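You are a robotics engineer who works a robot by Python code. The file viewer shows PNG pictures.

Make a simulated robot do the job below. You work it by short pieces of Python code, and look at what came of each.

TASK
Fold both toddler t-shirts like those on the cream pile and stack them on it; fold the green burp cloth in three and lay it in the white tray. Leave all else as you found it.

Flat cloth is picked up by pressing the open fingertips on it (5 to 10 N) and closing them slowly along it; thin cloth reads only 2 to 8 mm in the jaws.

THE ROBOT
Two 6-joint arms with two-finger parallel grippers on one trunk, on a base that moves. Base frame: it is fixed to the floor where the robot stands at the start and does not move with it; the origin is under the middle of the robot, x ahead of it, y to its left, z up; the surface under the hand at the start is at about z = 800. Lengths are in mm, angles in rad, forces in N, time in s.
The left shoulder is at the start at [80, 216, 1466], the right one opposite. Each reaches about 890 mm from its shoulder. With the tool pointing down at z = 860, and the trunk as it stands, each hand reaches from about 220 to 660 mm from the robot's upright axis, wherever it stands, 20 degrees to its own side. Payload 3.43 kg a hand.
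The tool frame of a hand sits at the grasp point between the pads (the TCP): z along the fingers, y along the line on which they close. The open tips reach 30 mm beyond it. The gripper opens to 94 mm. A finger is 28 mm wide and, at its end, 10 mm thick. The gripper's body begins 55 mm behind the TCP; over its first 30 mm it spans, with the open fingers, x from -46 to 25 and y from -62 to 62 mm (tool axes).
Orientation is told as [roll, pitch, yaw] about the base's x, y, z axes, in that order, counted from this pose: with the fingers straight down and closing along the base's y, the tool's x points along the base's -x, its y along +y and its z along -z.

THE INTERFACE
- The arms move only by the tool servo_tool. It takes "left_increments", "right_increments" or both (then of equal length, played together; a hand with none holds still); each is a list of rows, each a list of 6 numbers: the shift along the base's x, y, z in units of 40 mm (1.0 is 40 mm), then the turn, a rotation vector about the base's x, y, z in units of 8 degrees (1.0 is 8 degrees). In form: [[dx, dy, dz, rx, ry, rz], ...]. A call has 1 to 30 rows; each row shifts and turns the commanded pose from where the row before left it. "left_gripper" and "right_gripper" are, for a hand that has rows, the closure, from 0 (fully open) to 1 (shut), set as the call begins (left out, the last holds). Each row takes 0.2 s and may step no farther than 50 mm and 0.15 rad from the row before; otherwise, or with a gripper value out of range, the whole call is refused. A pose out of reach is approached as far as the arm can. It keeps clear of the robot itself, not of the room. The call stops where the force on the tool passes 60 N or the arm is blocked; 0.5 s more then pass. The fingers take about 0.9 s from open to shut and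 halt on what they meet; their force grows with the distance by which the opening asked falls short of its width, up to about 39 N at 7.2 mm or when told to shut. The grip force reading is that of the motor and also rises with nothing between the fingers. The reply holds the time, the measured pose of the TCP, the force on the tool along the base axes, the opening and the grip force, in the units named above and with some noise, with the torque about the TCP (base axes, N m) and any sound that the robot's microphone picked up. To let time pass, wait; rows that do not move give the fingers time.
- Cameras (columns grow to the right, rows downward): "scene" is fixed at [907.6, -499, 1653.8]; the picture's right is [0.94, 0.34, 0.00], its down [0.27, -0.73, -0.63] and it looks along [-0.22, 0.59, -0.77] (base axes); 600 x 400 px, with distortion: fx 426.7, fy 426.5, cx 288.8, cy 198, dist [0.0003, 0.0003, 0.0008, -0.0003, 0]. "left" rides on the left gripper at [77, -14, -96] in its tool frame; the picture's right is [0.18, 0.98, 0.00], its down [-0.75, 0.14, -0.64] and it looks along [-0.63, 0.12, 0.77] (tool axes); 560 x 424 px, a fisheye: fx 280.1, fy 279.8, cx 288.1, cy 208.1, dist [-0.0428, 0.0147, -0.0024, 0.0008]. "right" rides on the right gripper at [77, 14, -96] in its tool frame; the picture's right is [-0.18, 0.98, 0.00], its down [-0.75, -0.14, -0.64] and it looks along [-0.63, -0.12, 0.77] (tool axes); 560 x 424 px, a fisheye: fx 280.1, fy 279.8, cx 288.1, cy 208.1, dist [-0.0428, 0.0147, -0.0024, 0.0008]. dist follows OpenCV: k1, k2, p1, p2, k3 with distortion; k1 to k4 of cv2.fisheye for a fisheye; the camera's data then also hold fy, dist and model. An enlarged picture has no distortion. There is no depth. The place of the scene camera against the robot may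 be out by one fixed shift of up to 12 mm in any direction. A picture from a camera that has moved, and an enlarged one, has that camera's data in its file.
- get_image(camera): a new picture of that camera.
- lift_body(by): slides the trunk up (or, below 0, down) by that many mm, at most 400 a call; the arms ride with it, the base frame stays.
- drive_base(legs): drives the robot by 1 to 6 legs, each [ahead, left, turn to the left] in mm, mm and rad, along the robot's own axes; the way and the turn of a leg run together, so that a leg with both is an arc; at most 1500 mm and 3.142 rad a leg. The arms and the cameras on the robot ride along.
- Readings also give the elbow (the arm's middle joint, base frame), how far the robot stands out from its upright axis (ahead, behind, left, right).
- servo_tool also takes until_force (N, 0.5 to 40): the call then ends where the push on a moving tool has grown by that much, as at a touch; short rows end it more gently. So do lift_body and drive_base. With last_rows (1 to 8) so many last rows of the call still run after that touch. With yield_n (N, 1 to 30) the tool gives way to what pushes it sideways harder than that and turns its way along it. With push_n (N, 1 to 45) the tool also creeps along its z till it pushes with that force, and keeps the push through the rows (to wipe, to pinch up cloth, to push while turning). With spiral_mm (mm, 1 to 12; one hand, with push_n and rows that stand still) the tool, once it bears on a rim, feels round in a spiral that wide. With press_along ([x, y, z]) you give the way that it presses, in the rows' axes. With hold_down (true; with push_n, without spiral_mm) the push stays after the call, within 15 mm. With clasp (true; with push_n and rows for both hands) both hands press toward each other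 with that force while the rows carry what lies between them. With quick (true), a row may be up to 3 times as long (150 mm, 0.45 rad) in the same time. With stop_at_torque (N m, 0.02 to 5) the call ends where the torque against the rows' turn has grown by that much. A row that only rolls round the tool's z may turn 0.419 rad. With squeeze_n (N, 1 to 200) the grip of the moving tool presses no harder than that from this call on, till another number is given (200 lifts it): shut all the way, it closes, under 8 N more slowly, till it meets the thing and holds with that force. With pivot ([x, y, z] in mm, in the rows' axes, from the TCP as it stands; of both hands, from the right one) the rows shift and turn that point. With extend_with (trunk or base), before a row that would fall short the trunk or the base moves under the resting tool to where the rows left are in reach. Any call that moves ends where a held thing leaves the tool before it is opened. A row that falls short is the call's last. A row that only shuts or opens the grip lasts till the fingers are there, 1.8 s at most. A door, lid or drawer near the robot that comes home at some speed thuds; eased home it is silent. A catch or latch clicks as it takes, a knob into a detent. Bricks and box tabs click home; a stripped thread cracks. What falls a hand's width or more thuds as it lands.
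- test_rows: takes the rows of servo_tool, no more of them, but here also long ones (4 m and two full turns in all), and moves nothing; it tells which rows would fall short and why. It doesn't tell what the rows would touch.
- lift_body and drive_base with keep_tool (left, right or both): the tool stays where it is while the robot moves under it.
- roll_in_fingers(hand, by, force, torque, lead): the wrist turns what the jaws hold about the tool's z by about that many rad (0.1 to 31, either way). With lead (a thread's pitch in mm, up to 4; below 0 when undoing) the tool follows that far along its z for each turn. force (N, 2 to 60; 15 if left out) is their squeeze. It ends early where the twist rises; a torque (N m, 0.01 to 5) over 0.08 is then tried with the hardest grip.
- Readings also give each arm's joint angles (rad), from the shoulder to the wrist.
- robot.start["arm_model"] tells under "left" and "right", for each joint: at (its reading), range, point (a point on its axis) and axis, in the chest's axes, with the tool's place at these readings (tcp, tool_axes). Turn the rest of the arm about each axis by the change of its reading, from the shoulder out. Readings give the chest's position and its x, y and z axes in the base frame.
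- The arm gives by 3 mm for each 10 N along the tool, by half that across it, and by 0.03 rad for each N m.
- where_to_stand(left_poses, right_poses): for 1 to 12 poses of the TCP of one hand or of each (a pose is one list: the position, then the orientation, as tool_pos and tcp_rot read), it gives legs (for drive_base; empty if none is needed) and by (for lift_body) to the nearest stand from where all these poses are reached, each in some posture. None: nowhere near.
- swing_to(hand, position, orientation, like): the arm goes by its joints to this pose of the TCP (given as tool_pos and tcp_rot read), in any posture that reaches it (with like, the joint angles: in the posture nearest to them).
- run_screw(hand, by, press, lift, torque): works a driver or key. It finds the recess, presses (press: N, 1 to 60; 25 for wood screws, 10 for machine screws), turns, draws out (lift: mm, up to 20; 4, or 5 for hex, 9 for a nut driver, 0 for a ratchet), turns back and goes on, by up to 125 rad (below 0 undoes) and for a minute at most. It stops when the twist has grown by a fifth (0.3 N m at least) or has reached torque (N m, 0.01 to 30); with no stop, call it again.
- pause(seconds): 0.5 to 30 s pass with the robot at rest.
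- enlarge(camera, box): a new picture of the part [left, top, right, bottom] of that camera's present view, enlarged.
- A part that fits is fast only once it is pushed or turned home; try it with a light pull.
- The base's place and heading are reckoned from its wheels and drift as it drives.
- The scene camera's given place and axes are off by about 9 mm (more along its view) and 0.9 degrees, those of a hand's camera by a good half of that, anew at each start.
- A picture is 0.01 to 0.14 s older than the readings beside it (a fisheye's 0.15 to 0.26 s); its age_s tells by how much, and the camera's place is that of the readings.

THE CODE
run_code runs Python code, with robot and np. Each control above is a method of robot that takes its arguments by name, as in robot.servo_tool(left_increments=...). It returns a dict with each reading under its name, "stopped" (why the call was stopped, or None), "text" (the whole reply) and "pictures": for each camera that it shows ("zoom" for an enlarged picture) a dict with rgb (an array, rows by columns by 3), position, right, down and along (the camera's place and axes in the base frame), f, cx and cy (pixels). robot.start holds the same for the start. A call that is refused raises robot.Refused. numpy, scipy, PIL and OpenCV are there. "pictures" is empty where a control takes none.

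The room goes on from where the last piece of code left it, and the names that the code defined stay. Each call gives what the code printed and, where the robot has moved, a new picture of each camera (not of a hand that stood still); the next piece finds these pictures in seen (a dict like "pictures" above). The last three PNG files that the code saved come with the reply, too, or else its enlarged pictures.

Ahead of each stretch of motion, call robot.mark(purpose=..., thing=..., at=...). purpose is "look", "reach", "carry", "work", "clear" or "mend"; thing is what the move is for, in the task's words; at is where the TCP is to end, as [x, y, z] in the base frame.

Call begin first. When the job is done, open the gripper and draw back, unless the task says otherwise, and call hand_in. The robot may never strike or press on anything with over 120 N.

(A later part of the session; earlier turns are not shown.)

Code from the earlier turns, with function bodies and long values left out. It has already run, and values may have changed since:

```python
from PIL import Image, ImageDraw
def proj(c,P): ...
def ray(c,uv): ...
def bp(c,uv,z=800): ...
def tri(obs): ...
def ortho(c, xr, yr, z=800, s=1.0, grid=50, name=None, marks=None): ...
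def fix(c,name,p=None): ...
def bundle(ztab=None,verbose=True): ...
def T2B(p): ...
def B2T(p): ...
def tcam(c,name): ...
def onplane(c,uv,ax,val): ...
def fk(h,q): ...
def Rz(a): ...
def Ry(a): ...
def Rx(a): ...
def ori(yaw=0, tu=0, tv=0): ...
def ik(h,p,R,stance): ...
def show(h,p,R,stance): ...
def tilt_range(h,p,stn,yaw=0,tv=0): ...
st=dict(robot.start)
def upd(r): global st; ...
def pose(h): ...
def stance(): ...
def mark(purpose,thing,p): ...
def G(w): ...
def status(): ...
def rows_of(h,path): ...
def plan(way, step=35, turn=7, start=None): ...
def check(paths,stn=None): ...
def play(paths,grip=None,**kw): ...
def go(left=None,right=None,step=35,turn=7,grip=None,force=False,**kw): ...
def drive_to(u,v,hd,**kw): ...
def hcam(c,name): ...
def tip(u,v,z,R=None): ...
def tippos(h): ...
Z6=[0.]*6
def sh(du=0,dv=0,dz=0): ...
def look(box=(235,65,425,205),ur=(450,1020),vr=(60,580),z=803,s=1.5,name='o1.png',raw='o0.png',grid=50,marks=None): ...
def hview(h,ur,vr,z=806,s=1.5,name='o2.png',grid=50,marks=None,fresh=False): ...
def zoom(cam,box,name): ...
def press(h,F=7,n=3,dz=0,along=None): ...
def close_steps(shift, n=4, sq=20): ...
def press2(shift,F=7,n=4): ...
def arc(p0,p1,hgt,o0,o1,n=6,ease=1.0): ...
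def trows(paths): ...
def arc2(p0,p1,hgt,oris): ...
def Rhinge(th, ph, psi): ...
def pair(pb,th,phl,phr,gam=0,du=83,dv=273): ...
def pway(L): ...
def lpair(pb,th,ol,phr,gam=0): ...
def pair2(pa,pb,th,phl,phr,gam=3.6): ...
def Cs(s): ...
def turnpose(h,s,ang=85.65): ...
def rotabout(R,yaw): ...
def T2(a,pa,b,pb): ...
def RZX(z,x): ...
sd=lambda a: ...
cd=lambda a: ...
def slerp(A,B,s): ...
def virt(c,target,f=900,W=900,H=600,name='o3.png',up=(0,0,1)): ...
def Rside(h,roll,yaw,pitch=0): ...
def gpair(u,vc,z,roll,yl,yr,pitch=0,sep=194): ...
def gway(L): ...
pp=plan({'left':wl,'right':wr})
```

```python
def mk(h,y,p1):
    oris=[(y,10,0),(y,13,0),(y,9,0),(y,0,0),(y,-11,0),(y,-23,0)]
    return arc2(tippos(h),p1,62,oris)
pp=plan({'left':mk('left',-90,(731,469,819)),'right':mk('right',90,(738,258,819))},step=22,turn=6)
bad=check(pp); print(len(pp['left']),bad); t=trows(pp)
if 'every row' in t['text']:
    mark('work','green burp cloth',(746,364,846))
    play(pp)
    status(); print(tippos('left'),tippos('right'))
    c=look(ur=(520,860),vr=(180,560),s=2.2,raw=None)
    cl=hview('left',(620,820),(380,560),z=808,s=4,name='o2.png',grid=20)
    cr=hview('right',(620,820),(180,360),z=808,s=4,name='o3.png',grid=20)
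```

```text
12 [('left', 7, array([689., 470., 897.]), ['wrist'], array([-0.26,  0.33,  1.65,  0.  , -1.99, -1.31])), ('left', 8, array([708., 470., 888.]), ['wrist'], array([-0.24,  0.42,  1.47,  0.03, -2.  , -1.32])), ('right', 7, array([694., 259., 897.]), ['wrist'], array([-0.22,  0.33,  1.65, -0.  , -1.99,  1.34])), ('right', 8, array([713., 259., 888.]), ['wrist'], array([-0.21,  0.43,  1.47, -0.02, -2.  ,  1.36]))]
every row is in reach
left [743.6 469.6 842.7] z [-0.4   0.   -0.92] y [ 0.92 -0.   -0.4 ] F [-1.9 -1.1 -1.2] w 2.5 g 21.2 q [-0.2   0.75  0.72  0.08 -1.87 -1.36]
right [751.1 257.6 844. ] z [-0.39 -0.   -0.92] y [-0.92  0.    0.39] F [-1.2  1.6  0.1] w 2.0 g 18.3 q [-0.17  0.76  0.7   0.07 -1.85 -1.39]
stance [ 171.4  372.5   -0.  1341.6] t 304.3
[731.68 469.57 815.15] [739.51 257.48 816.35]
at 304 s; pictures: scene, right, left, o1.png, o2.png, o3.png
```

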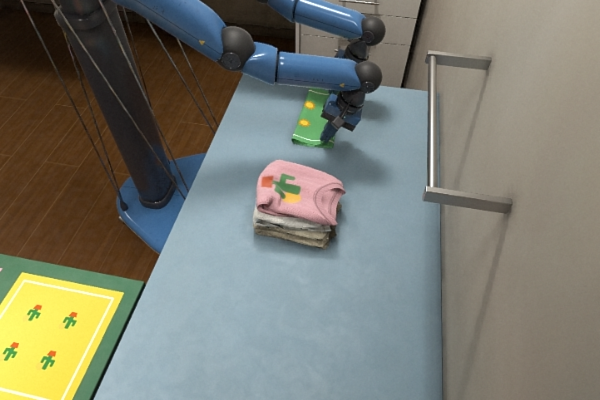

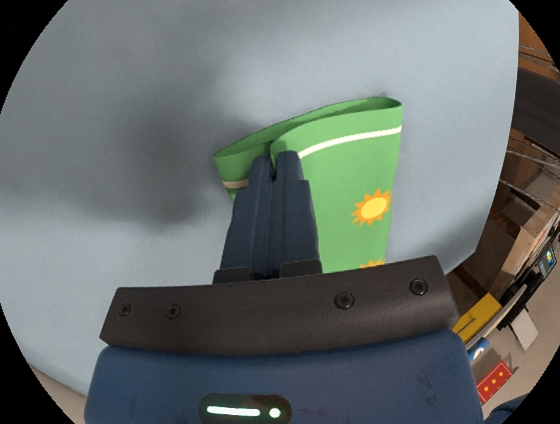

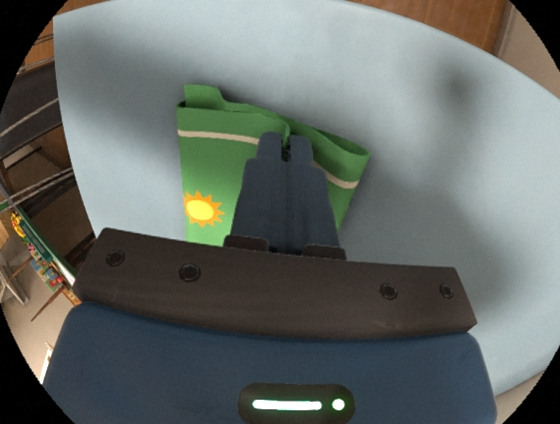

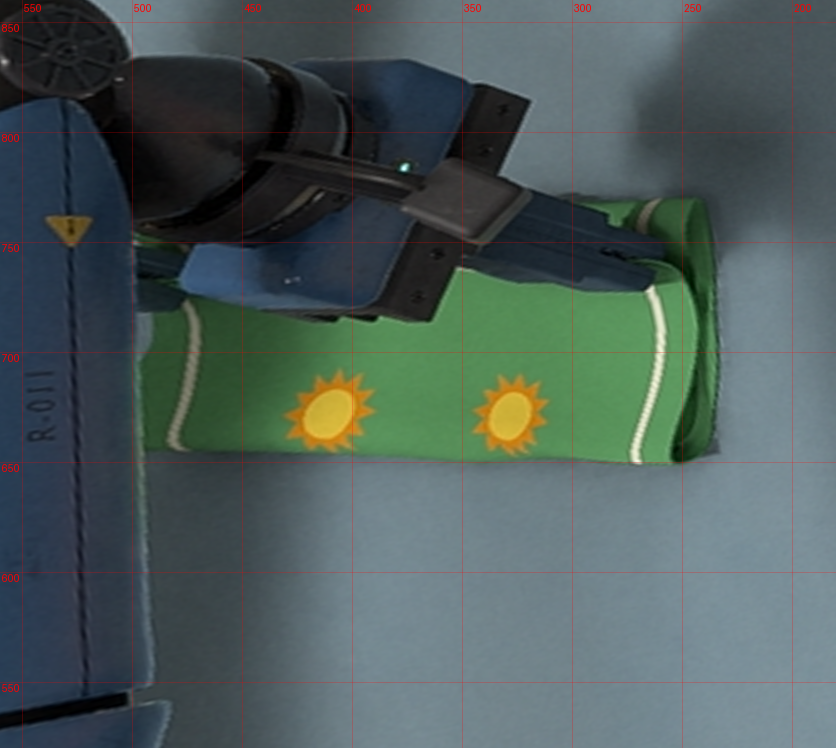

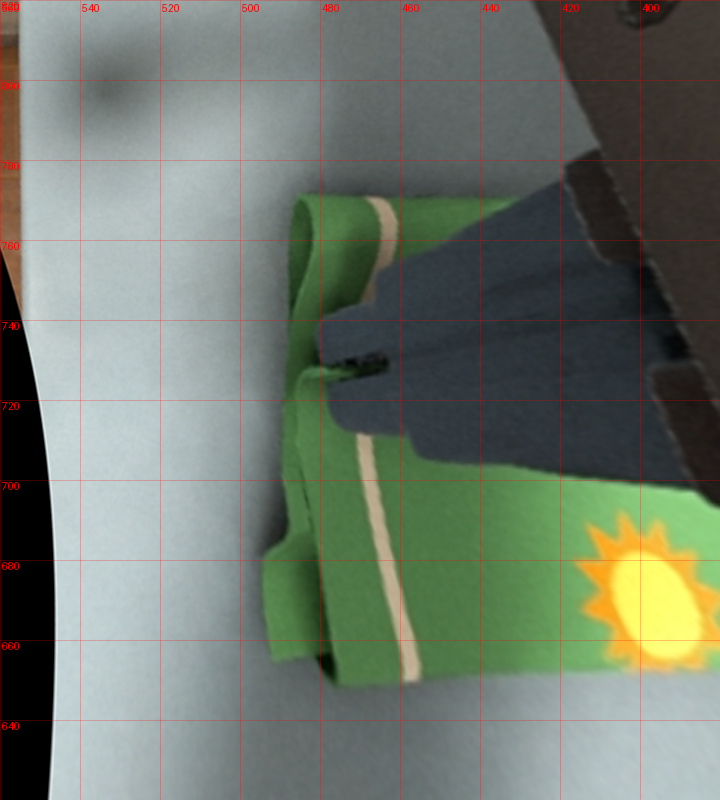

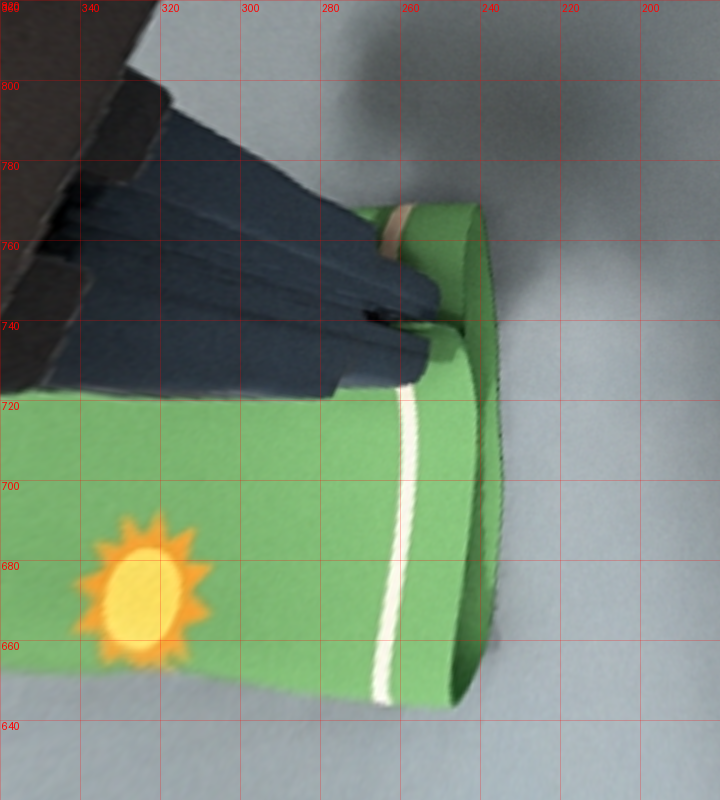

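```python
p1=plan({'left':[tip(739,469.5,818,ori(-90,-20))],'right':[tip(746,257.5,819,ori(90,-20))]},step=10)
print(check(p1))
s2={h:p1[h][-1] for h in p1}
w2={'left':[tip(752,469.5,822,ori(-90,-15)),tip(768,469.5,825,ori(-90,-10)),tip(785,472,845,ori(-90,0))],
    'right':[tip(758,257.5,823,ori(90,-15)),tip(774,257.5,825,ori(90,-10)),tip(790,255,845,ori(90,0))]}
print(check(plan(w2,14,5,start=s2)))
play(p1)
mark('clear','green burp cloth',(787,364,875))
upd(robot.servo_tool(left_increments=[Z6],right_increments=[Z6],left_gripper=G(15),right_gripper=G(15)))
go(left=w2['left'],right=w2['right'],step=14,turn=5)
status()
c=look(ur=(520,860),vr=(180,560),s=2.2,raw=None)
cl=hview('left',(620,820),(380,560),z=808,s=4,name='o2.png',grid=20)
cr=hview('right',(620,820),(180,360),z=808,s=4,name='o3.png',grid=20)
```

```text
[]
[]
left [785.4 472.  874.9] z [-0. -0. -1.] y [ 1. -0. -0.] F [-1.3 -0.2 -2.9] w 14.6 g 0.0 q [-0.21  0.57  1.19  0.   -1.76 -1.36]
right [790.3 254.7 875.5] z [-0. -0. -1.] y [-1.  0.  0.] F [ 0.5 -0.1 -0.8] w 14.8 g 0.0 q [-0.18  0.58  1.18 -0.   -1.76 -1.39]
stance [ 172.6  372.5   -0.  1341.6] t 308.0
at 308 s; pictures: scene, right, left, o1.png, o2.png, o3.png
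```

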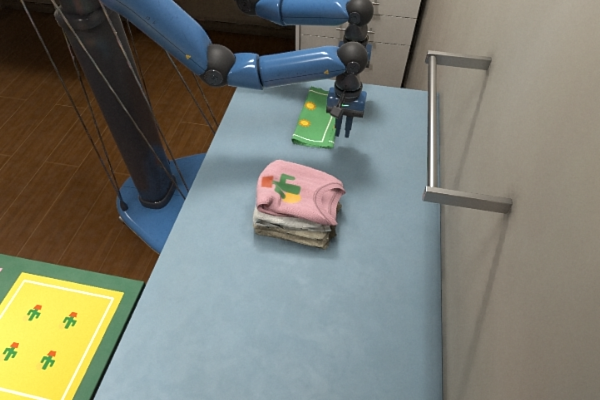

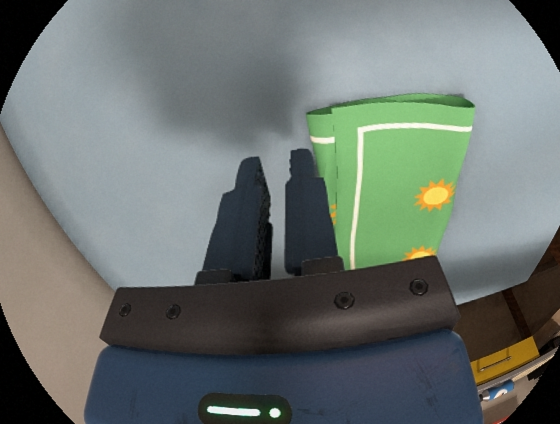

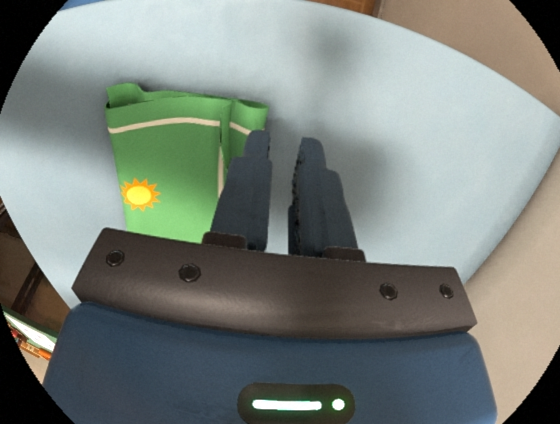

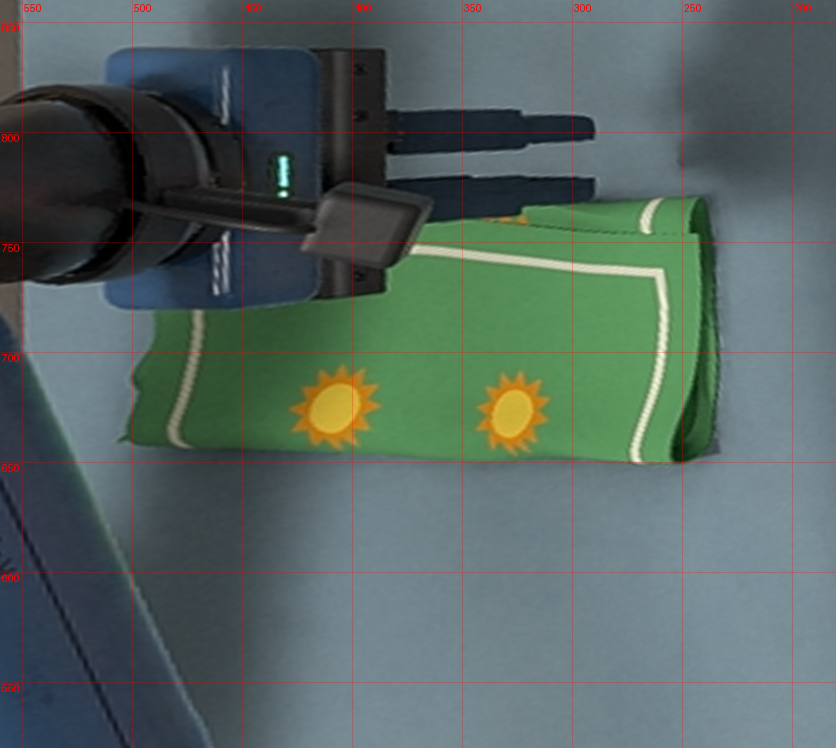

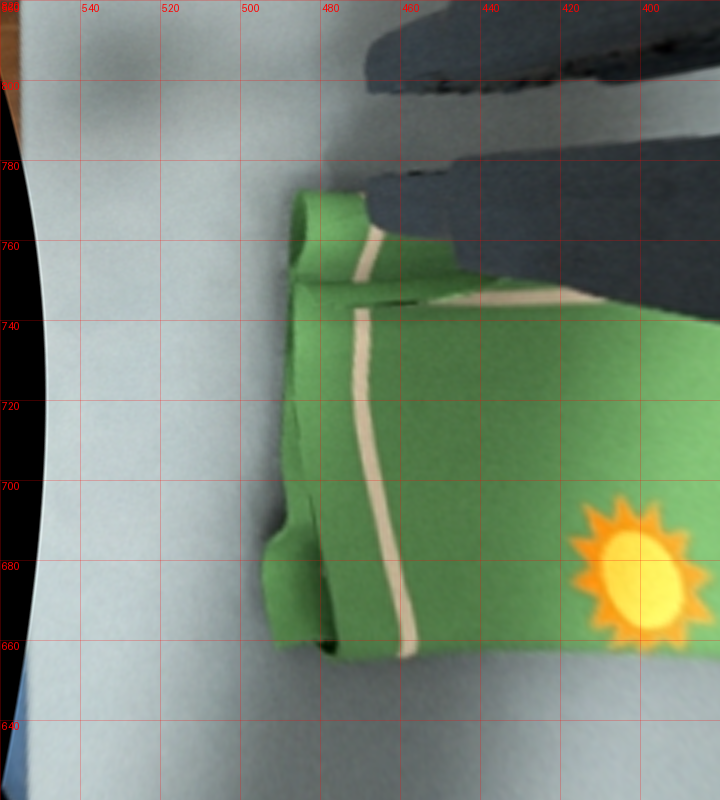

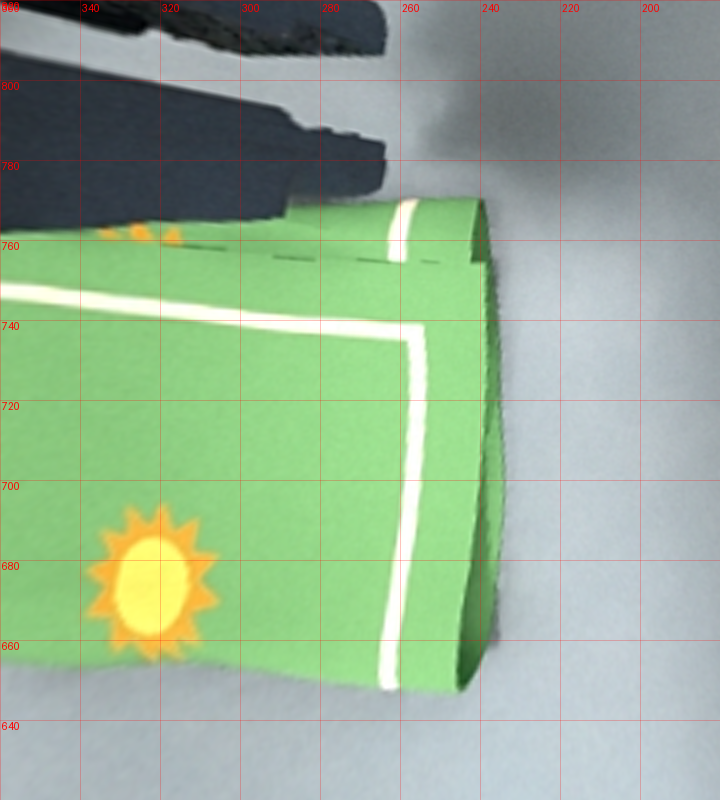

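```python
zoom('left',(90,60,290,260),'z1.png'); zoom('right',(290,70,490,270),'z2.png')
stn=stance()
print('lift phase')
for w in [tip(712,252,810,ori(0,0,5)),tip(712,290,860,ori(0,0,25)),tip(712,320,950,ori(0,10,45)),tip(712,330,1050,ori(0,15,55))]:
    show('right',*w,stn)
def Rh(az,tilt):
    # fingers lean toward azimuth az (0=+u, 90=+v) by tilt; closing axis in that vertical plane
    return Rz(az-90)@ori(0,0,tilt)
for w in [tip(712,252,810,Rh(90,5)),tip(712,290,860,Rh(90,25)),tip(712,320,950,Rh(88,45)),tip(712,330,1050,Rh(75,60)),tip(715,280,1130,Rh(40,68)),tip(720,160,1190,Rh(10,70))]:
    show('right',*w,stn)
st2=(172,45,0,1341.6)
print('tray')
for w in [tip(720,-167,1190,Rh(10,70)),tip(780,-450,1130,Rh(0,68)),tip(830,-690,1090,Rh(0,65)),tip(830,-690,1030,Rh(0,62)),tip(780,-690,1015,Rh(0,55)),tip(700,-690,960,Rh(0,50)),tip(620,-690,870,Rh(0,45)),tip(580,-690,812,Rh(0,38))]:
    show('right',*w,st2)
print(st['text'][:1500])
```

```text
lift phase
r [712. 249. 840.] d=553 [-0.16  0.32  1.48 -0.09 -1.78 -0.18] el [ 398.  181. 1009.] []
r [712. 277. 887.] d=534 [-0.07  0.32  1.57 -0.45 -1.83 -0.2 ] el [ 400.  168. 1009.] []
r [707. 299. 971.] d=481 [ 0.01  0.25  1.8  -0.8  -1.76 -0.27] el [376. 156. 999.] []
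r [ 705.  306. 1066.] d=440 [ 0.04  0.29  1.97 -0.99 -1.77 -0.43] el [ 391.  151. 1005.] []
r [712. 249. 840.] d=553 [-0.16  0.32  1.48 -0.09 -1.78 -0.18] el [ 398.  181. 1009.] []
r [712. 277. 887.] d=534 [-0.07  0.32  1.57 -0.45 -1.83 -0.2 ] el [ 400.  168. 1009.] []
r [711. 299. 971.] d=507 [ 0.01  0.33  1.69 -0.83 -1.87 -0.35] el [ 404.  156. 1011.] []
r [ 705.  305. 1065.] d=443 [ 0.06  0.27  1.95 -1.04 -1.74 -0.67] el [ 386.  149. 1003.] []
r [ 694.  262. 1141.] d=321 [ 0.06  0.11  2.39 -0.69 -1.47 -1.15] el [329. 152. 986.] []
r [ 692.  155. 1200.] d=263 [ 0.14  0.17  2.58 -0.29 -1.55 -1.45] el [349. 143. 991.] ['near']
tray
r [ 692. -172. 1200.] d=263 [ 0.14  0.17  2.58 -0.29 -1.55 -1.45] el [ 349. -184.  991.] ['near']
r [ 752. -450. 1141.] d=436 [ 0.73  0.38  1.98 -0.69 -1.35 -1.07] el [ 376. -283. 1018.] []
r [ 803. -690. 1103.] d=653 [ 0.96  0.95  0.82 -0.96 -1.13 -0.48] el [ 434. -429. 1161.] []
r [ 804. -690. 1044.] d=669 [ 0.95  0.97  0.63 -0.98 -1.05 -0.36] el [ 437. -431. 1167.] []
r [ 755. -690. 1032.] d=648 [ 1.    0.86  0.87 -0.82 -1.22 -0.49] el [ 414. -422. 1134.] []
r [ 677. -690.  979.] d=628 [ 1.09  0.71  1.03 -0.78 -1.33 -0.45] el [ 373. -406. 1092.] []
r [ 599. -690.  891.] d=636 [ 1.2   0.61  0.98 -0.75 -1.33 -0.28] el [ 338. -393. 1067.] []
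r [ 562. -690.  836.] d=650 [ 1.23  0.61  0.85 -0.65 -1.28 -0.21] el [ 331. -396. 1067.] []
clock: 308.0
left_tool_pos: [717.6, 569.9, 874.9]
left_tcp_rot: [-0.002, -0.003, -1.442]
left_ft_force: [-1.3, -0.4, -2.9]
left_ft_torque: [-0.05, -0.26, -0.08]
left_gripper_width: 14.6
left_grip_force: 0.0
left_joint angles: [-0.213, 0.571, 0.0, 1.19, 0.003, -1.761, -1.358]
left_elbow: [399.0, 597.0, 1057.0]
right_tool_pos: [750.6, 355.0, 875.5]
right_tcp_rot: [0.003, 0.003, 1.698]
right_ft_force: [0.5, 0.0, -0.8]
right_ft_torque: [-0.16, 0.08, -0.07]
right_gripper_width: 14.8
right_grip_force: 0.0
right_joint angles: [-0.182, 0.578, 0.0, 1.182, -0.002, -1.763, -1.388]
right_elbow: [447.0, 258.0, 1058.0]
left joints allow a turn about the tool's z of: [1.571, -4.363]
right joints allow a turn about the tool's z of: [4.363, -1.571]
trunk travel left (down, up): [-672.0, 168.0]
robot x, y, heading: [123.5, 388.6, 0.13]
stands out: [670.0, 400.0, 360.0, 340.0]
chest position: [122.8, 391.7, 1341.6]
chest axes: [[0.9916, 0.1296, -0.001], [-0.1296, 0.9916, 0.0], [0.001, 0.0001, 1.0]]
at 308 s; pictures: z1.png, z2.png
```

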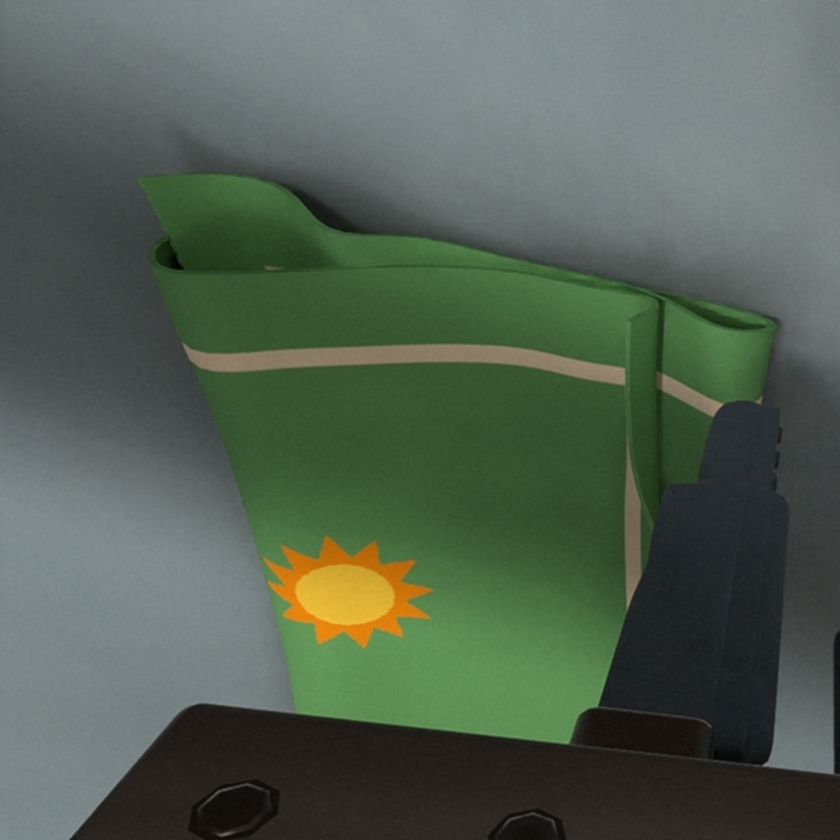

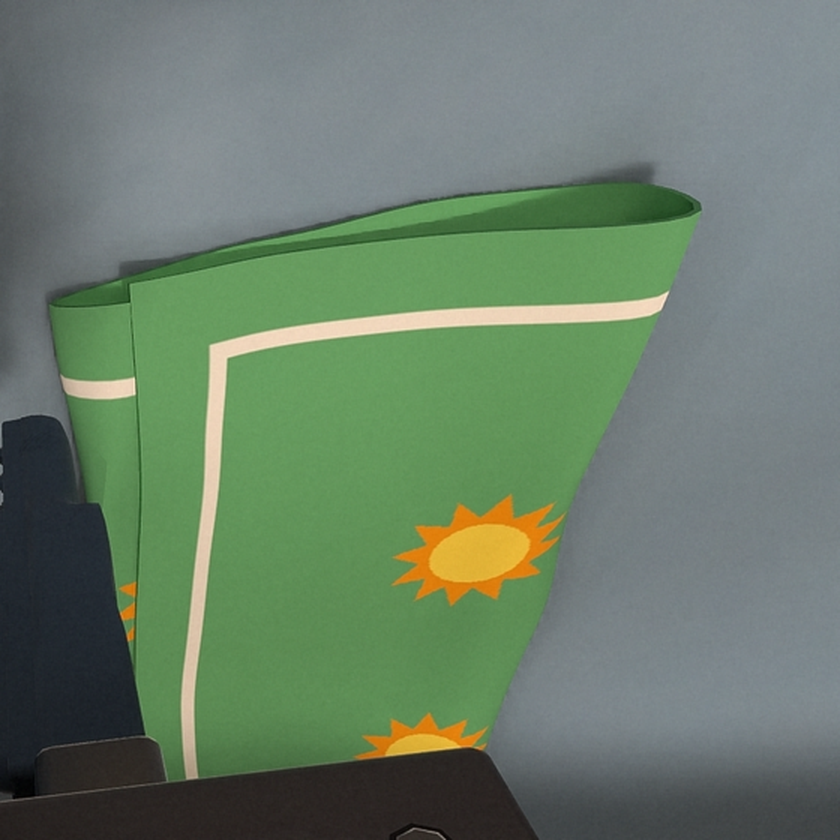

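```python
wl=[tip(750,505,900,ori(-80,15,0)),tip(690,545,950,ori(-60,32,0))]
wr=[tip(745,250,848,ori(35,0,3)),tip(712,251,826,ori(0,0,5))]
pp=plan({'left':wl,'right':wr},step=30,turn=7.5); print(len(pp['left']),check(pp)); t=trows(pp)
if 'every row' in t['text']:
    mark('reach','green burp cloth',(712,249,833))
    play(pp,grip={'right':44})
    status(); print(tippos('right'))
    c=look(ur=(520,860),vr=(180,560),s=2.2,raw=None)
    cr=hview('right',(630,790),(180,340),z=803,s=5,name='o3.png',grid=20)
```

```text
12 []
every row is in reach
left [673.6 545.  976.5] z [ 0.53  0.01 -0.85] y [0.73 0.5  0.46] F [-1.1 -0.5 -2.7] w 14.6 g 0.1 q [-0.14  0.02  2.23 -0.08 -1.69 -0.93]
right [711.8 248.5 855.7] z [ 0.    0.08 -1.  ] y [0.01 1.   0.08] F [ 0.2 -0.2  1.3] w 44.0 g 0.0 q [-0.16  0.32  1.52  0.09 -1.83  0.19]
stance [ 172.1  372.3   -0.  1341.6] t 310.9
[711.85 251.02 825.81]
at 311 s; pictures: scene, right, left, o1.png, o3.png
```

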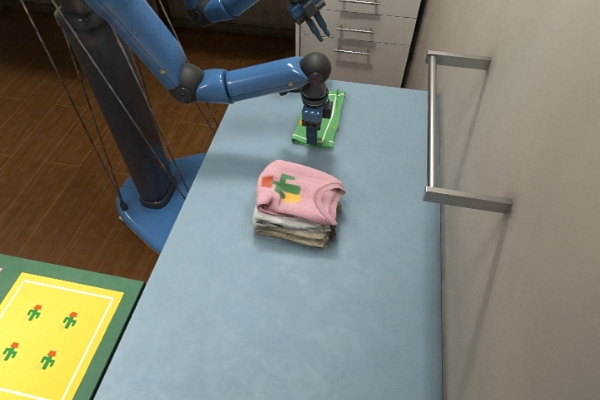

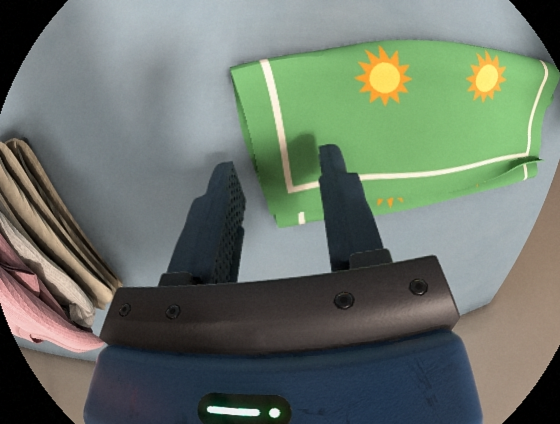

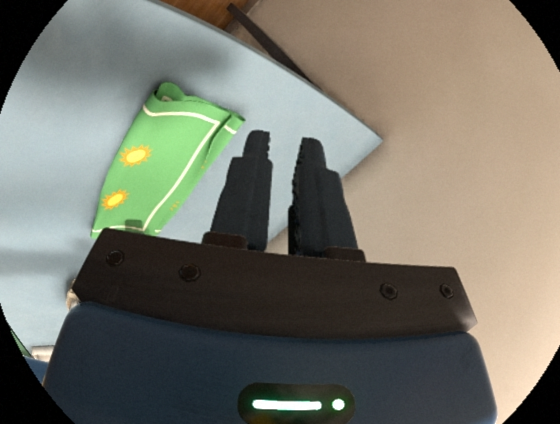

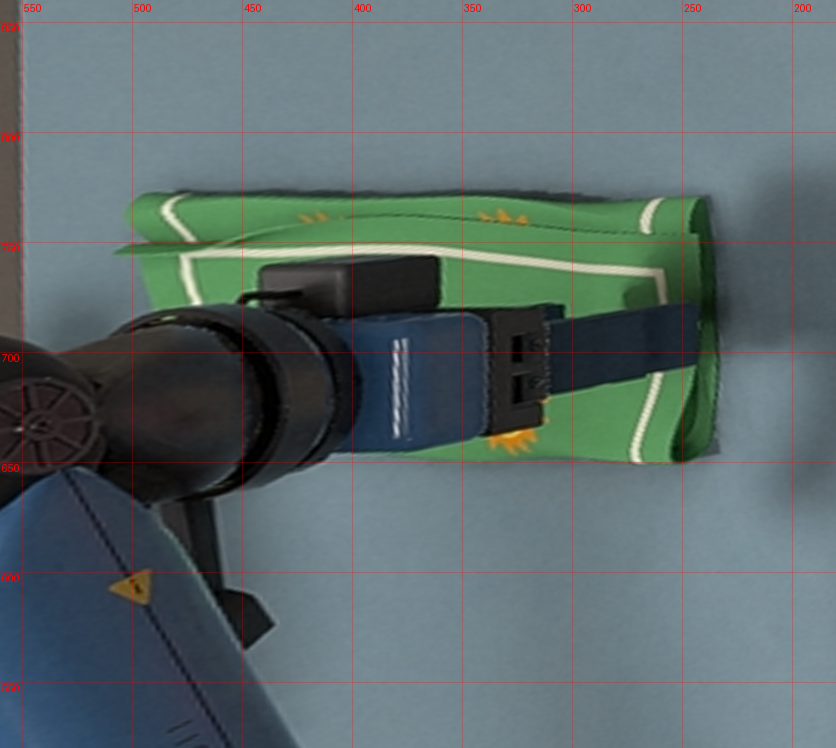

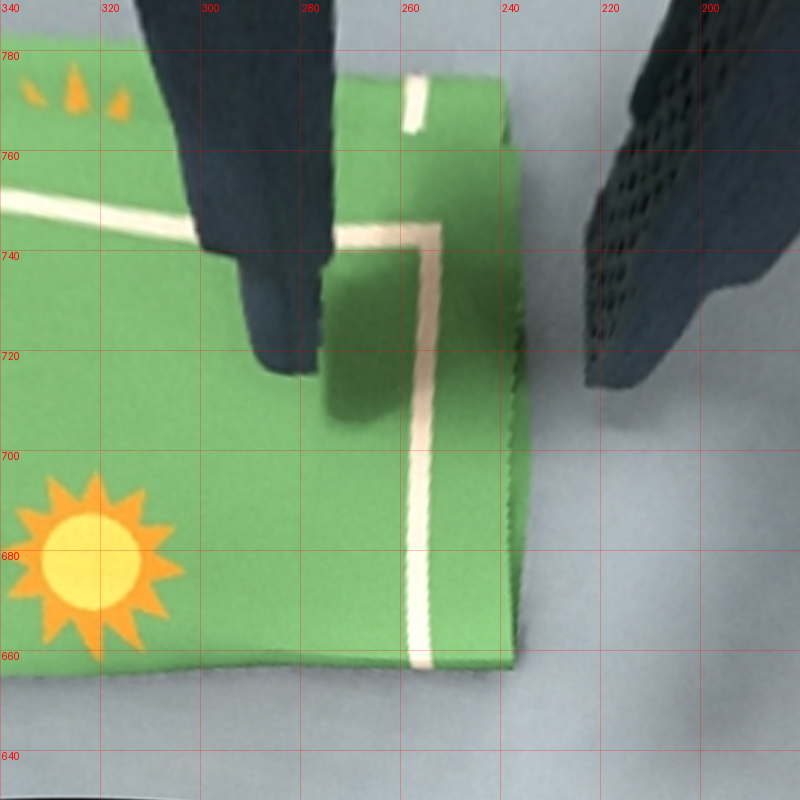

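```python
go(right=[tip(712,251,810,ori(0,0,6))],step=20)
press2({'right':(0,0,-6)})
close_steps({'right':(0,16,0)},n=5,sq=22)
status(); print(tippos('right'))
zoom('right',(190,70,370,250),'z2.png'); zoom('scene',(280,110,350,160),'z1.png')
```

```text
press [('right', 2.1, 803.4)]
 again right 7.4 [712.08 251.25 802.86]
[('right', 35.8, 4.6, np.float64(802.4))] 314.3
[('right', 27.6, 5.0, np.float64(802.0))] 314.8
[('right', 20.2, 4.4, np.float64(801.7))] 315.4
STOPPED: stopped in row 1 (right hand): the held thing left the tool; the commanded pose is now the measured one
[('right', 11.5, 2.6, np.float64(802.6))] 316.7
[('right', 3.5, 5.1, np.float64(804.7))] 318.0
left [672.5 545.  976.6] z [ 0.53  0.01 -0.85] y [0.73 0.5  0.46] F [ 2.1  0.5 -1.9] w 14.6 g 0.0 q [-0.14  0.02  2.23 -0.08 -1.69 -0.93]
right [712.1 265.4 834.5] z [ 0.    0.11 -0.99] y [-0.    0.99  0.11] F [-2.2 -0.5  5.1] w 3.5 g 14.8 q [-0.18  0.33  1.45  0.11 -1.75  0.2 ]
stance [ 170.7  372.9   -0.  1341.6] t 318.0
[712.17 268.7  804.68]
at 318 s; pictures: scene, right, z2.png, z1.png
```

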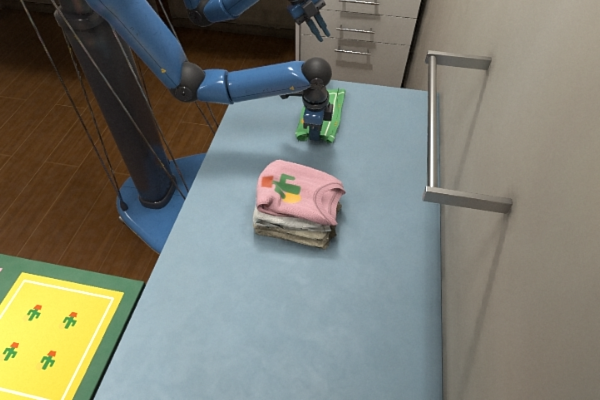

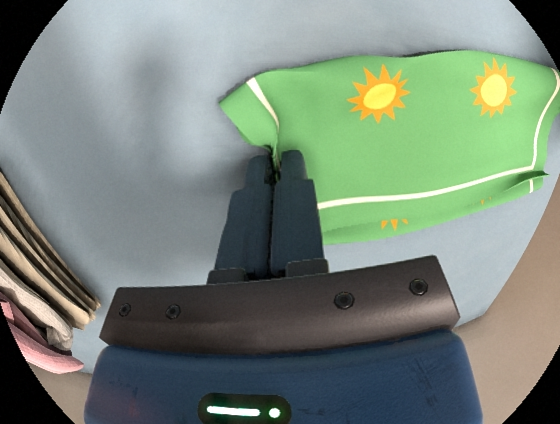

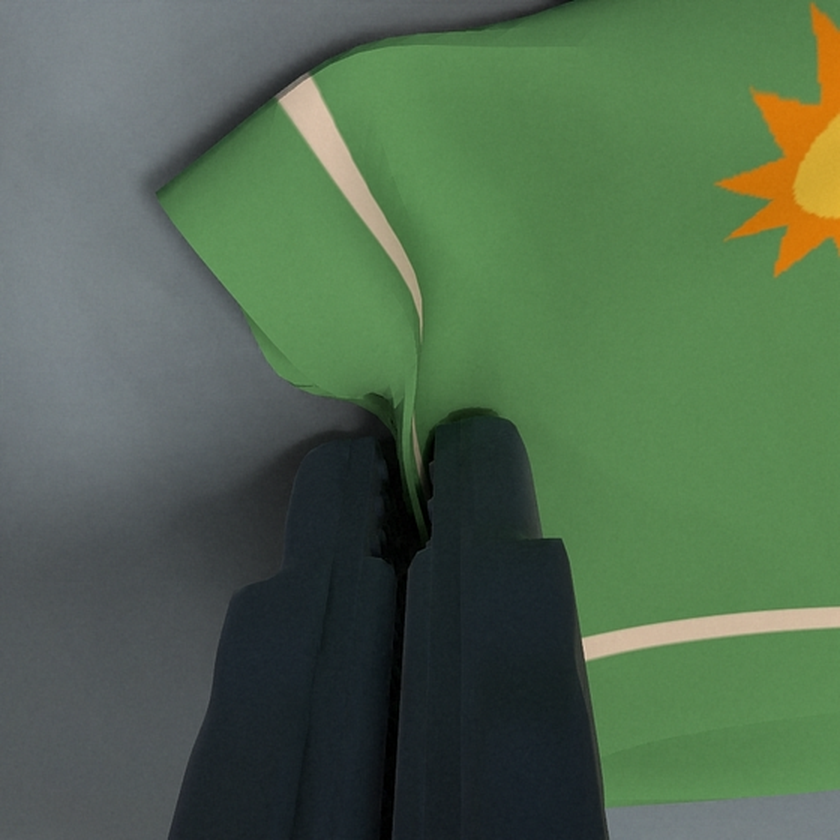

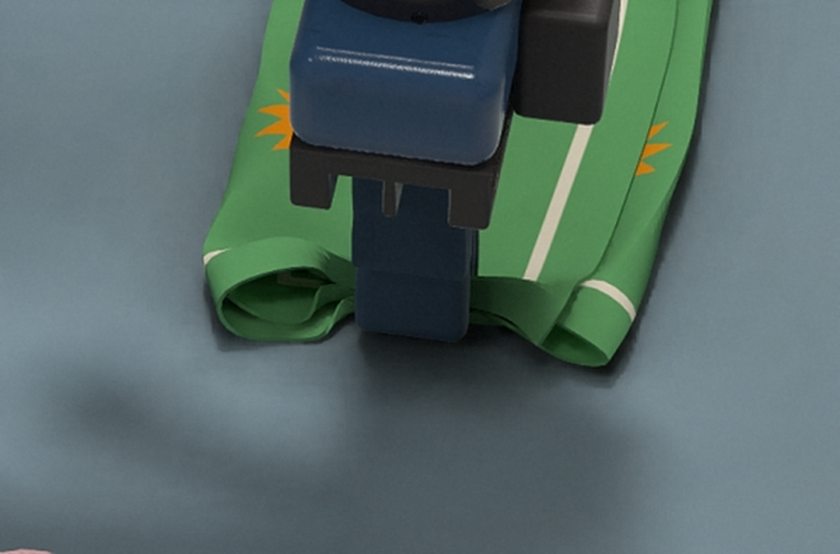

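```python
def zg(cam,box,name,g=0.55):
    zz=robot.enlarge(camera=cam,box=list(box))['pictures']['zoom']
    a=(255*(zz['rgb']/255.)**g).astype(np.uint8)
    Image.fromarray(a).resize((900,int(900*a.shape[0]/a.shape[1])),Image.LANCZOS).save(name); return hcam(zz,cam)
zg('right',(240,120,310,190),'z2.png'); zg('scene',(292,124,336,150),'z1.png'); zg('left',(70,170,190,260),'z3.png',0.9)
```

```text
at 318 s; pictures: z2.png, z1.png, z3.png
```

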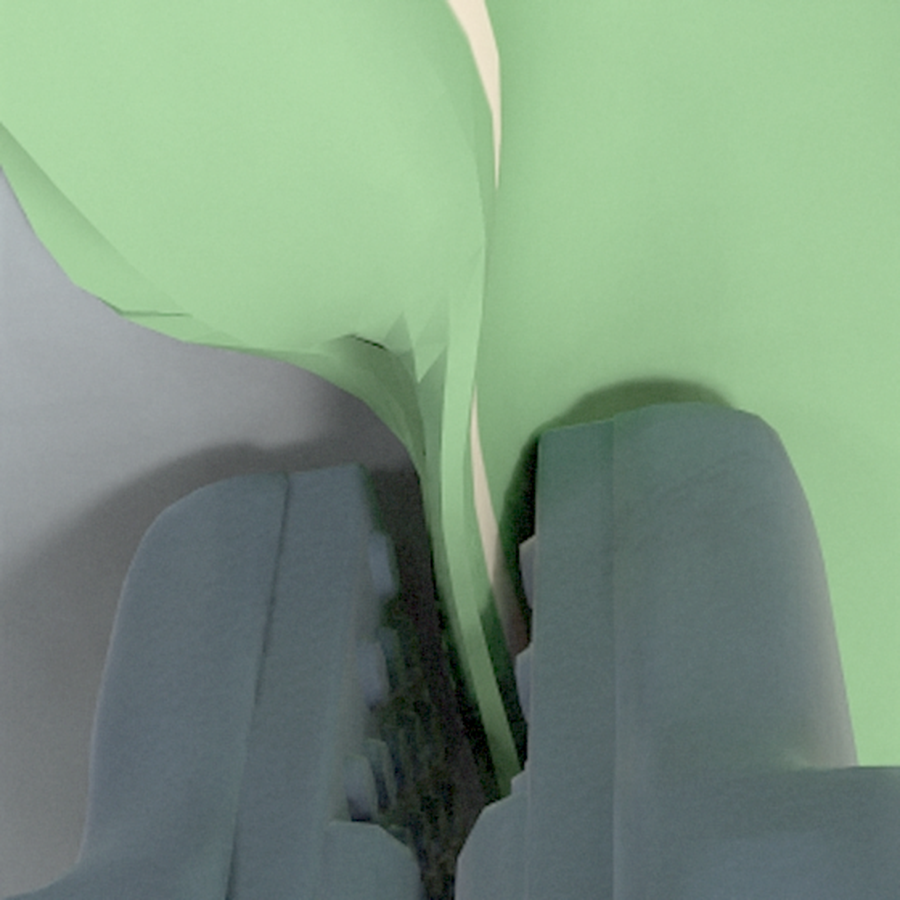

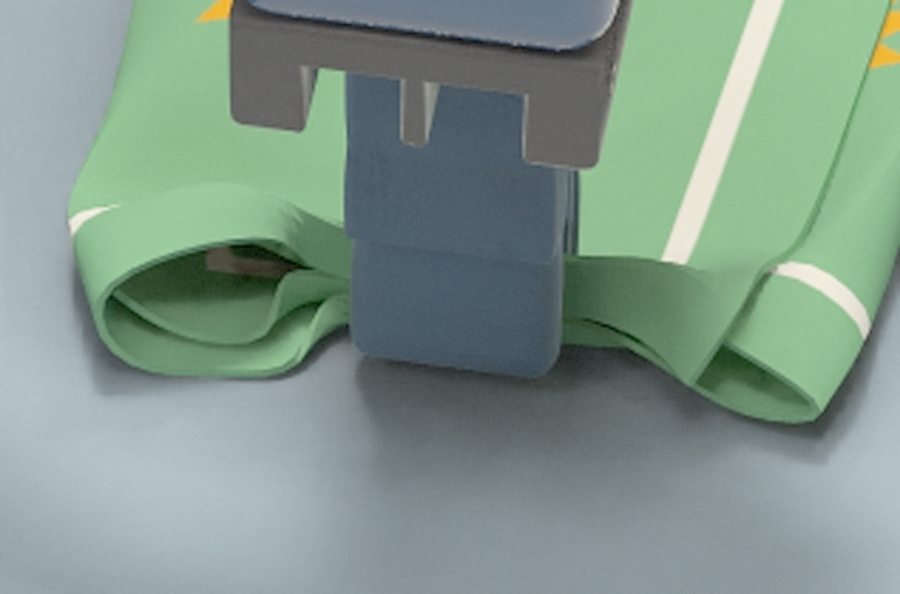

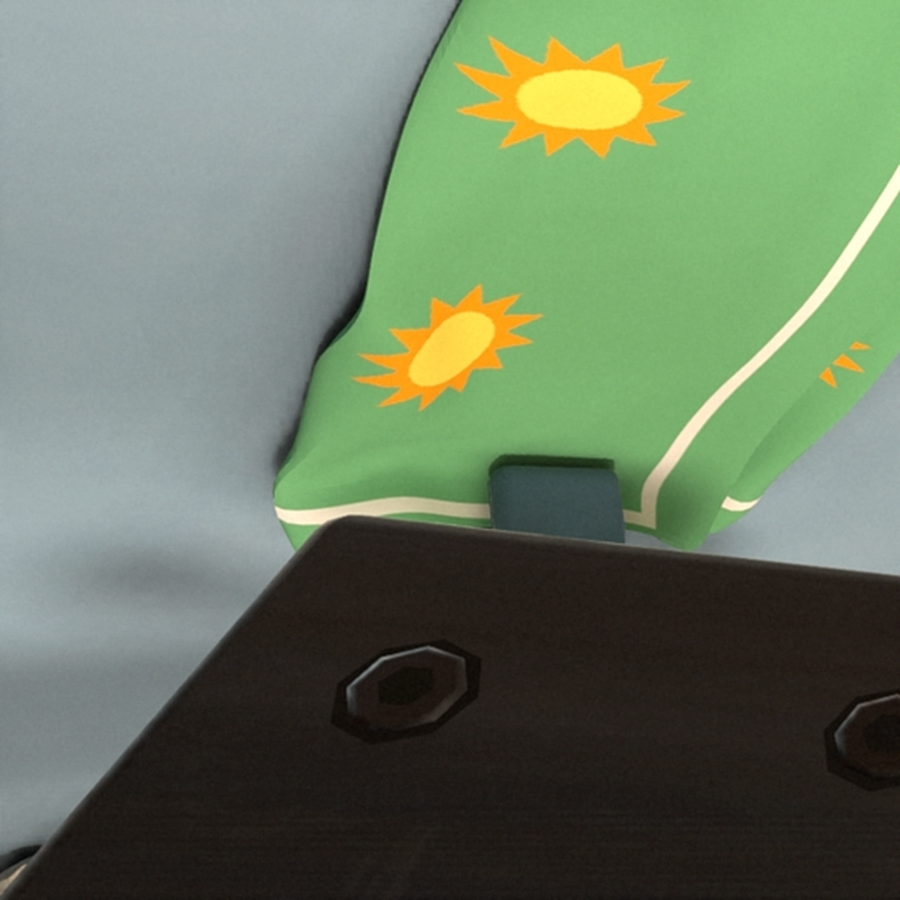

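```python
mark('carry','green burp cloth',(565,-690,836))
go(right=[tip(712,272,825,Rh(90,12)),tip(712,282,865,Rh(90,26))],step=15,turn=5)
status(); print(tippos('right'))
zg('right',(170,40,470,290),'z2.png',0.8); zg('scene',(270,85,360,160),'z1.png',0.8); zg('left',(50,60,270,260),'z3.png',0.9)
```

```text
left [673.1 544.5 976.5] z [ 0.53  0.01 -0.85] y [0.73 0.5  0.46] F [ 1.1  1.3 -1.2] w 14.6 g 0.1 q [-0.14  0.02  2.23 -0.08 -1.69 -0.93]
right [712.1 268.1 890.2] z [-0.    0.43 -0.9 ] y [-0.    0.9   0.43] F [ 0.9 -1.4 -0.5] w 3.2 g 23.6 q [-0.05  0.32  1.58  0.47 -1.84  0.18]
stance [ 171.3  372.3   -0.  1341.6] t 319.4
[712.04 281.16 863.17]
at 319 s; pictures: scene, right, z2.png, z1.png, z3.png
```

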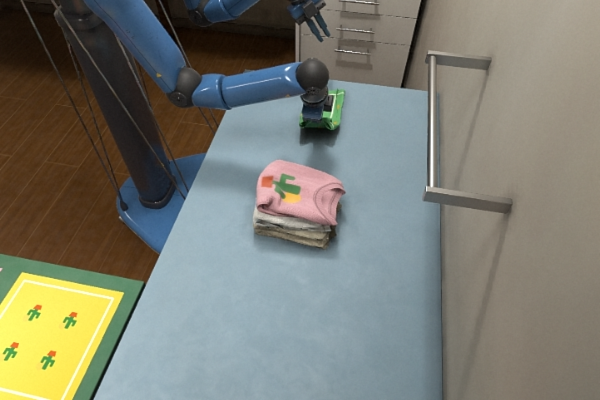

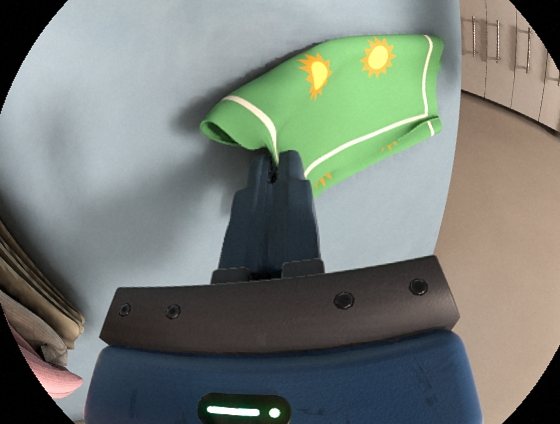

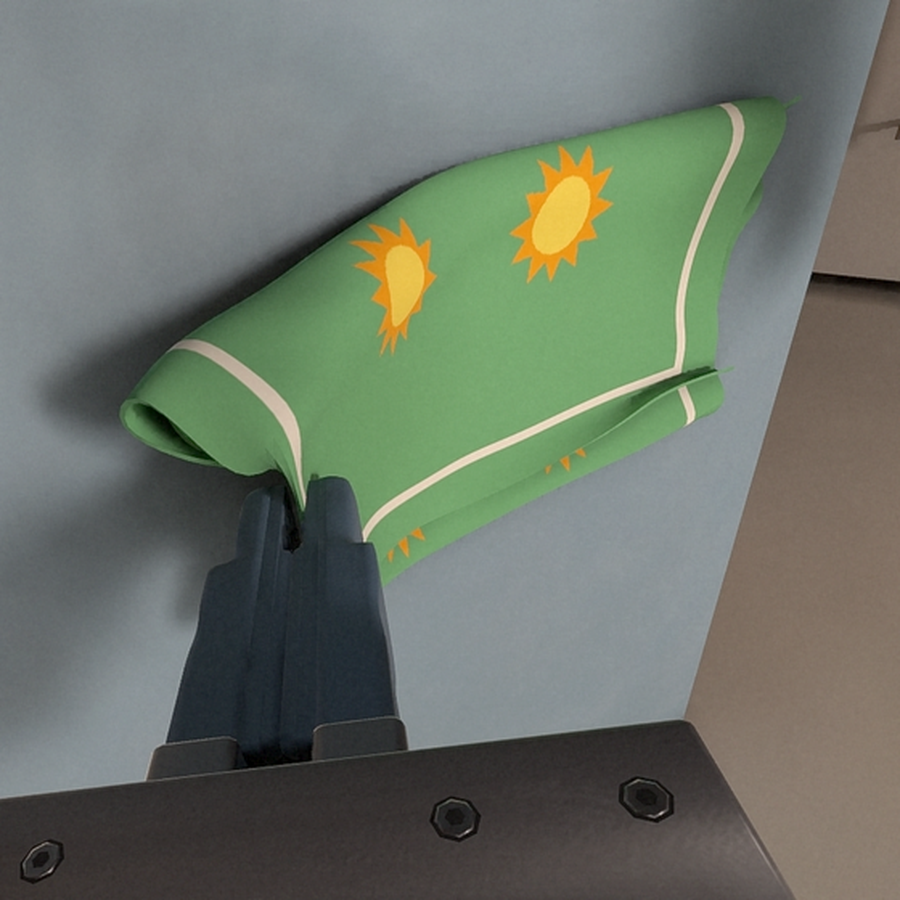

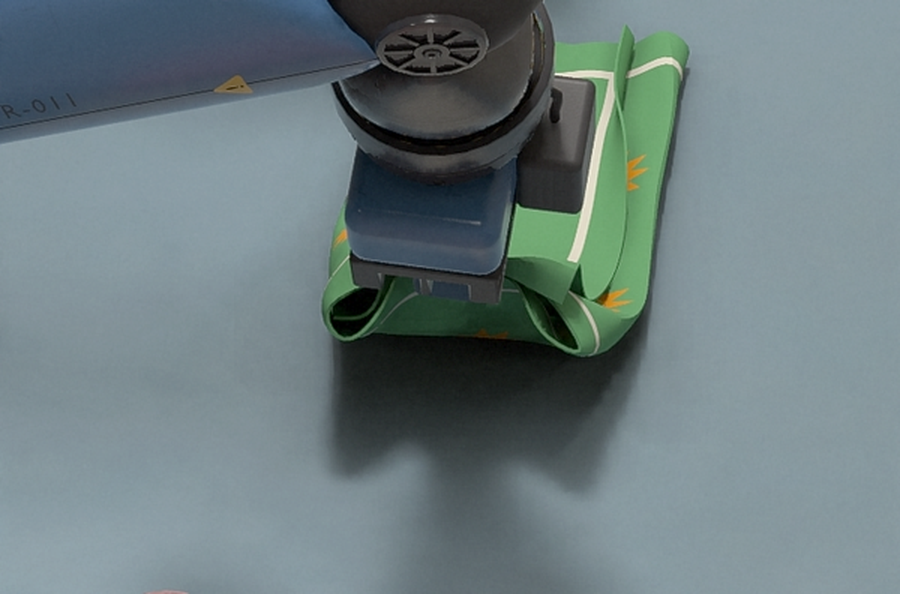

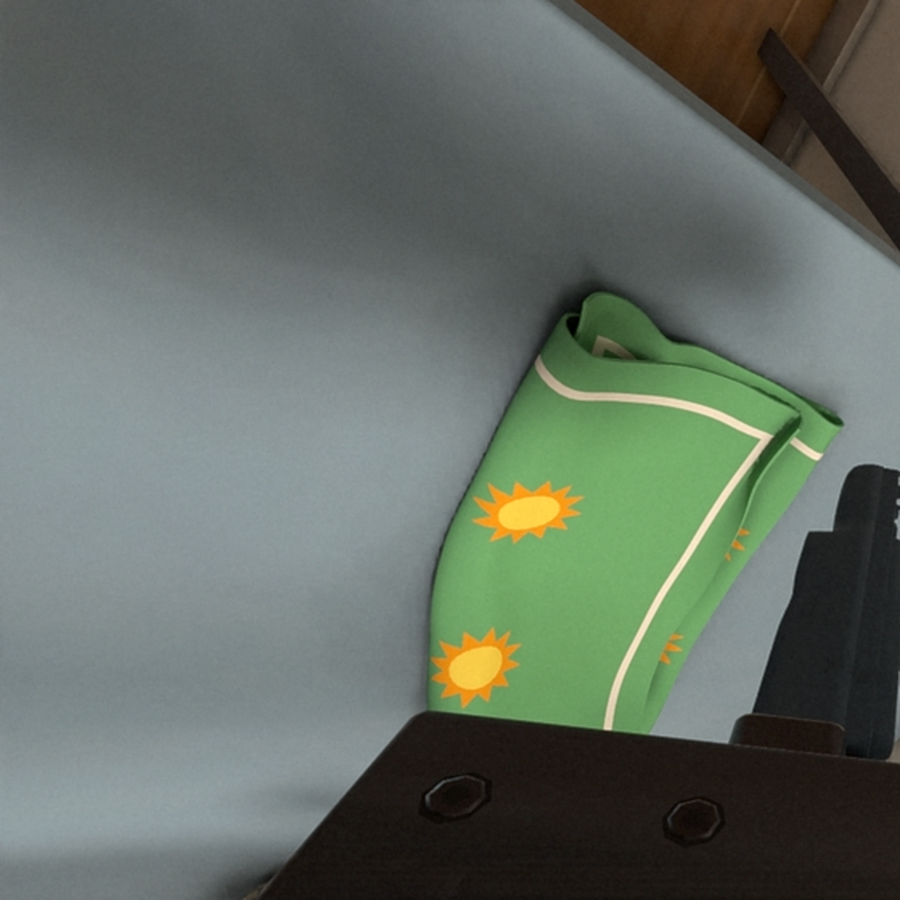

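```python
stn=stance()
w=[tip(712,325,935,Rh(88,38)),tip(714,385,1000,Rh(82,44)),tip(720,410,1045,Rh(70,48)),tip(765,350,1120,Rh(35,53)),tip(805,230,1165,Rh(4,56))]
for x in w: show('right',*x,stn)
pp=plan({'right':w},step=22,turn=5); print(len(pp['right']),check(pp)); t=trows(pp)
# clearance of right camera/hand from the left hand
pl,Rl=pose('left'); Lpts=[pl+Rl@np.array(q) for q in [(0,0,30),(0,0,0),(0,62,-70),(0,-62,-70),(-46,62,-70),(-46,-62,-70),(77,-14,-96),(0,0,-205)]]
m=min((np.linalg.norm(p+R@np.array(q)-l),i) for i,(p,R) in enumerate(pp['right']) for q in [(0,0,30),(0,62,-70),(25,62,-55),(-46,62,-55),(77,14,-96)] for l in Lpts); print(m)
```

```text
r [711. 307. 959.] d=507 [-0.05  0.34  1.69 -0.7  -1.88 -0.36] el [ 406.  165. 1012.] []
r [ 711.  364. 1022.] d=478 [-0.15  0.37  1.82 -0.76 -1.83 -0.63] el [ 413.  181. 1017.] []
r [ 712.  389. 1065.] d=441 [-0.21  0.35  1.96 -0.69 -1.73 -0.89] el [ 407.  191. 1014.] []
r [ 745.  336. 1138.] d=379 [-0.23  0.37  2.19 -0.3  -1.66 -1.37] el [ 411.  195. 1017.] []
r [ 780.  228. 1182.] d=367 [-0.16  0.44  2.23  0.08 -1.7  -1.61] el [ 437.  188. 1030.] []
24 []
every row is in reach
(np.float64(128.0674208783723), 9)
at 319 s; pictures: scene
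```

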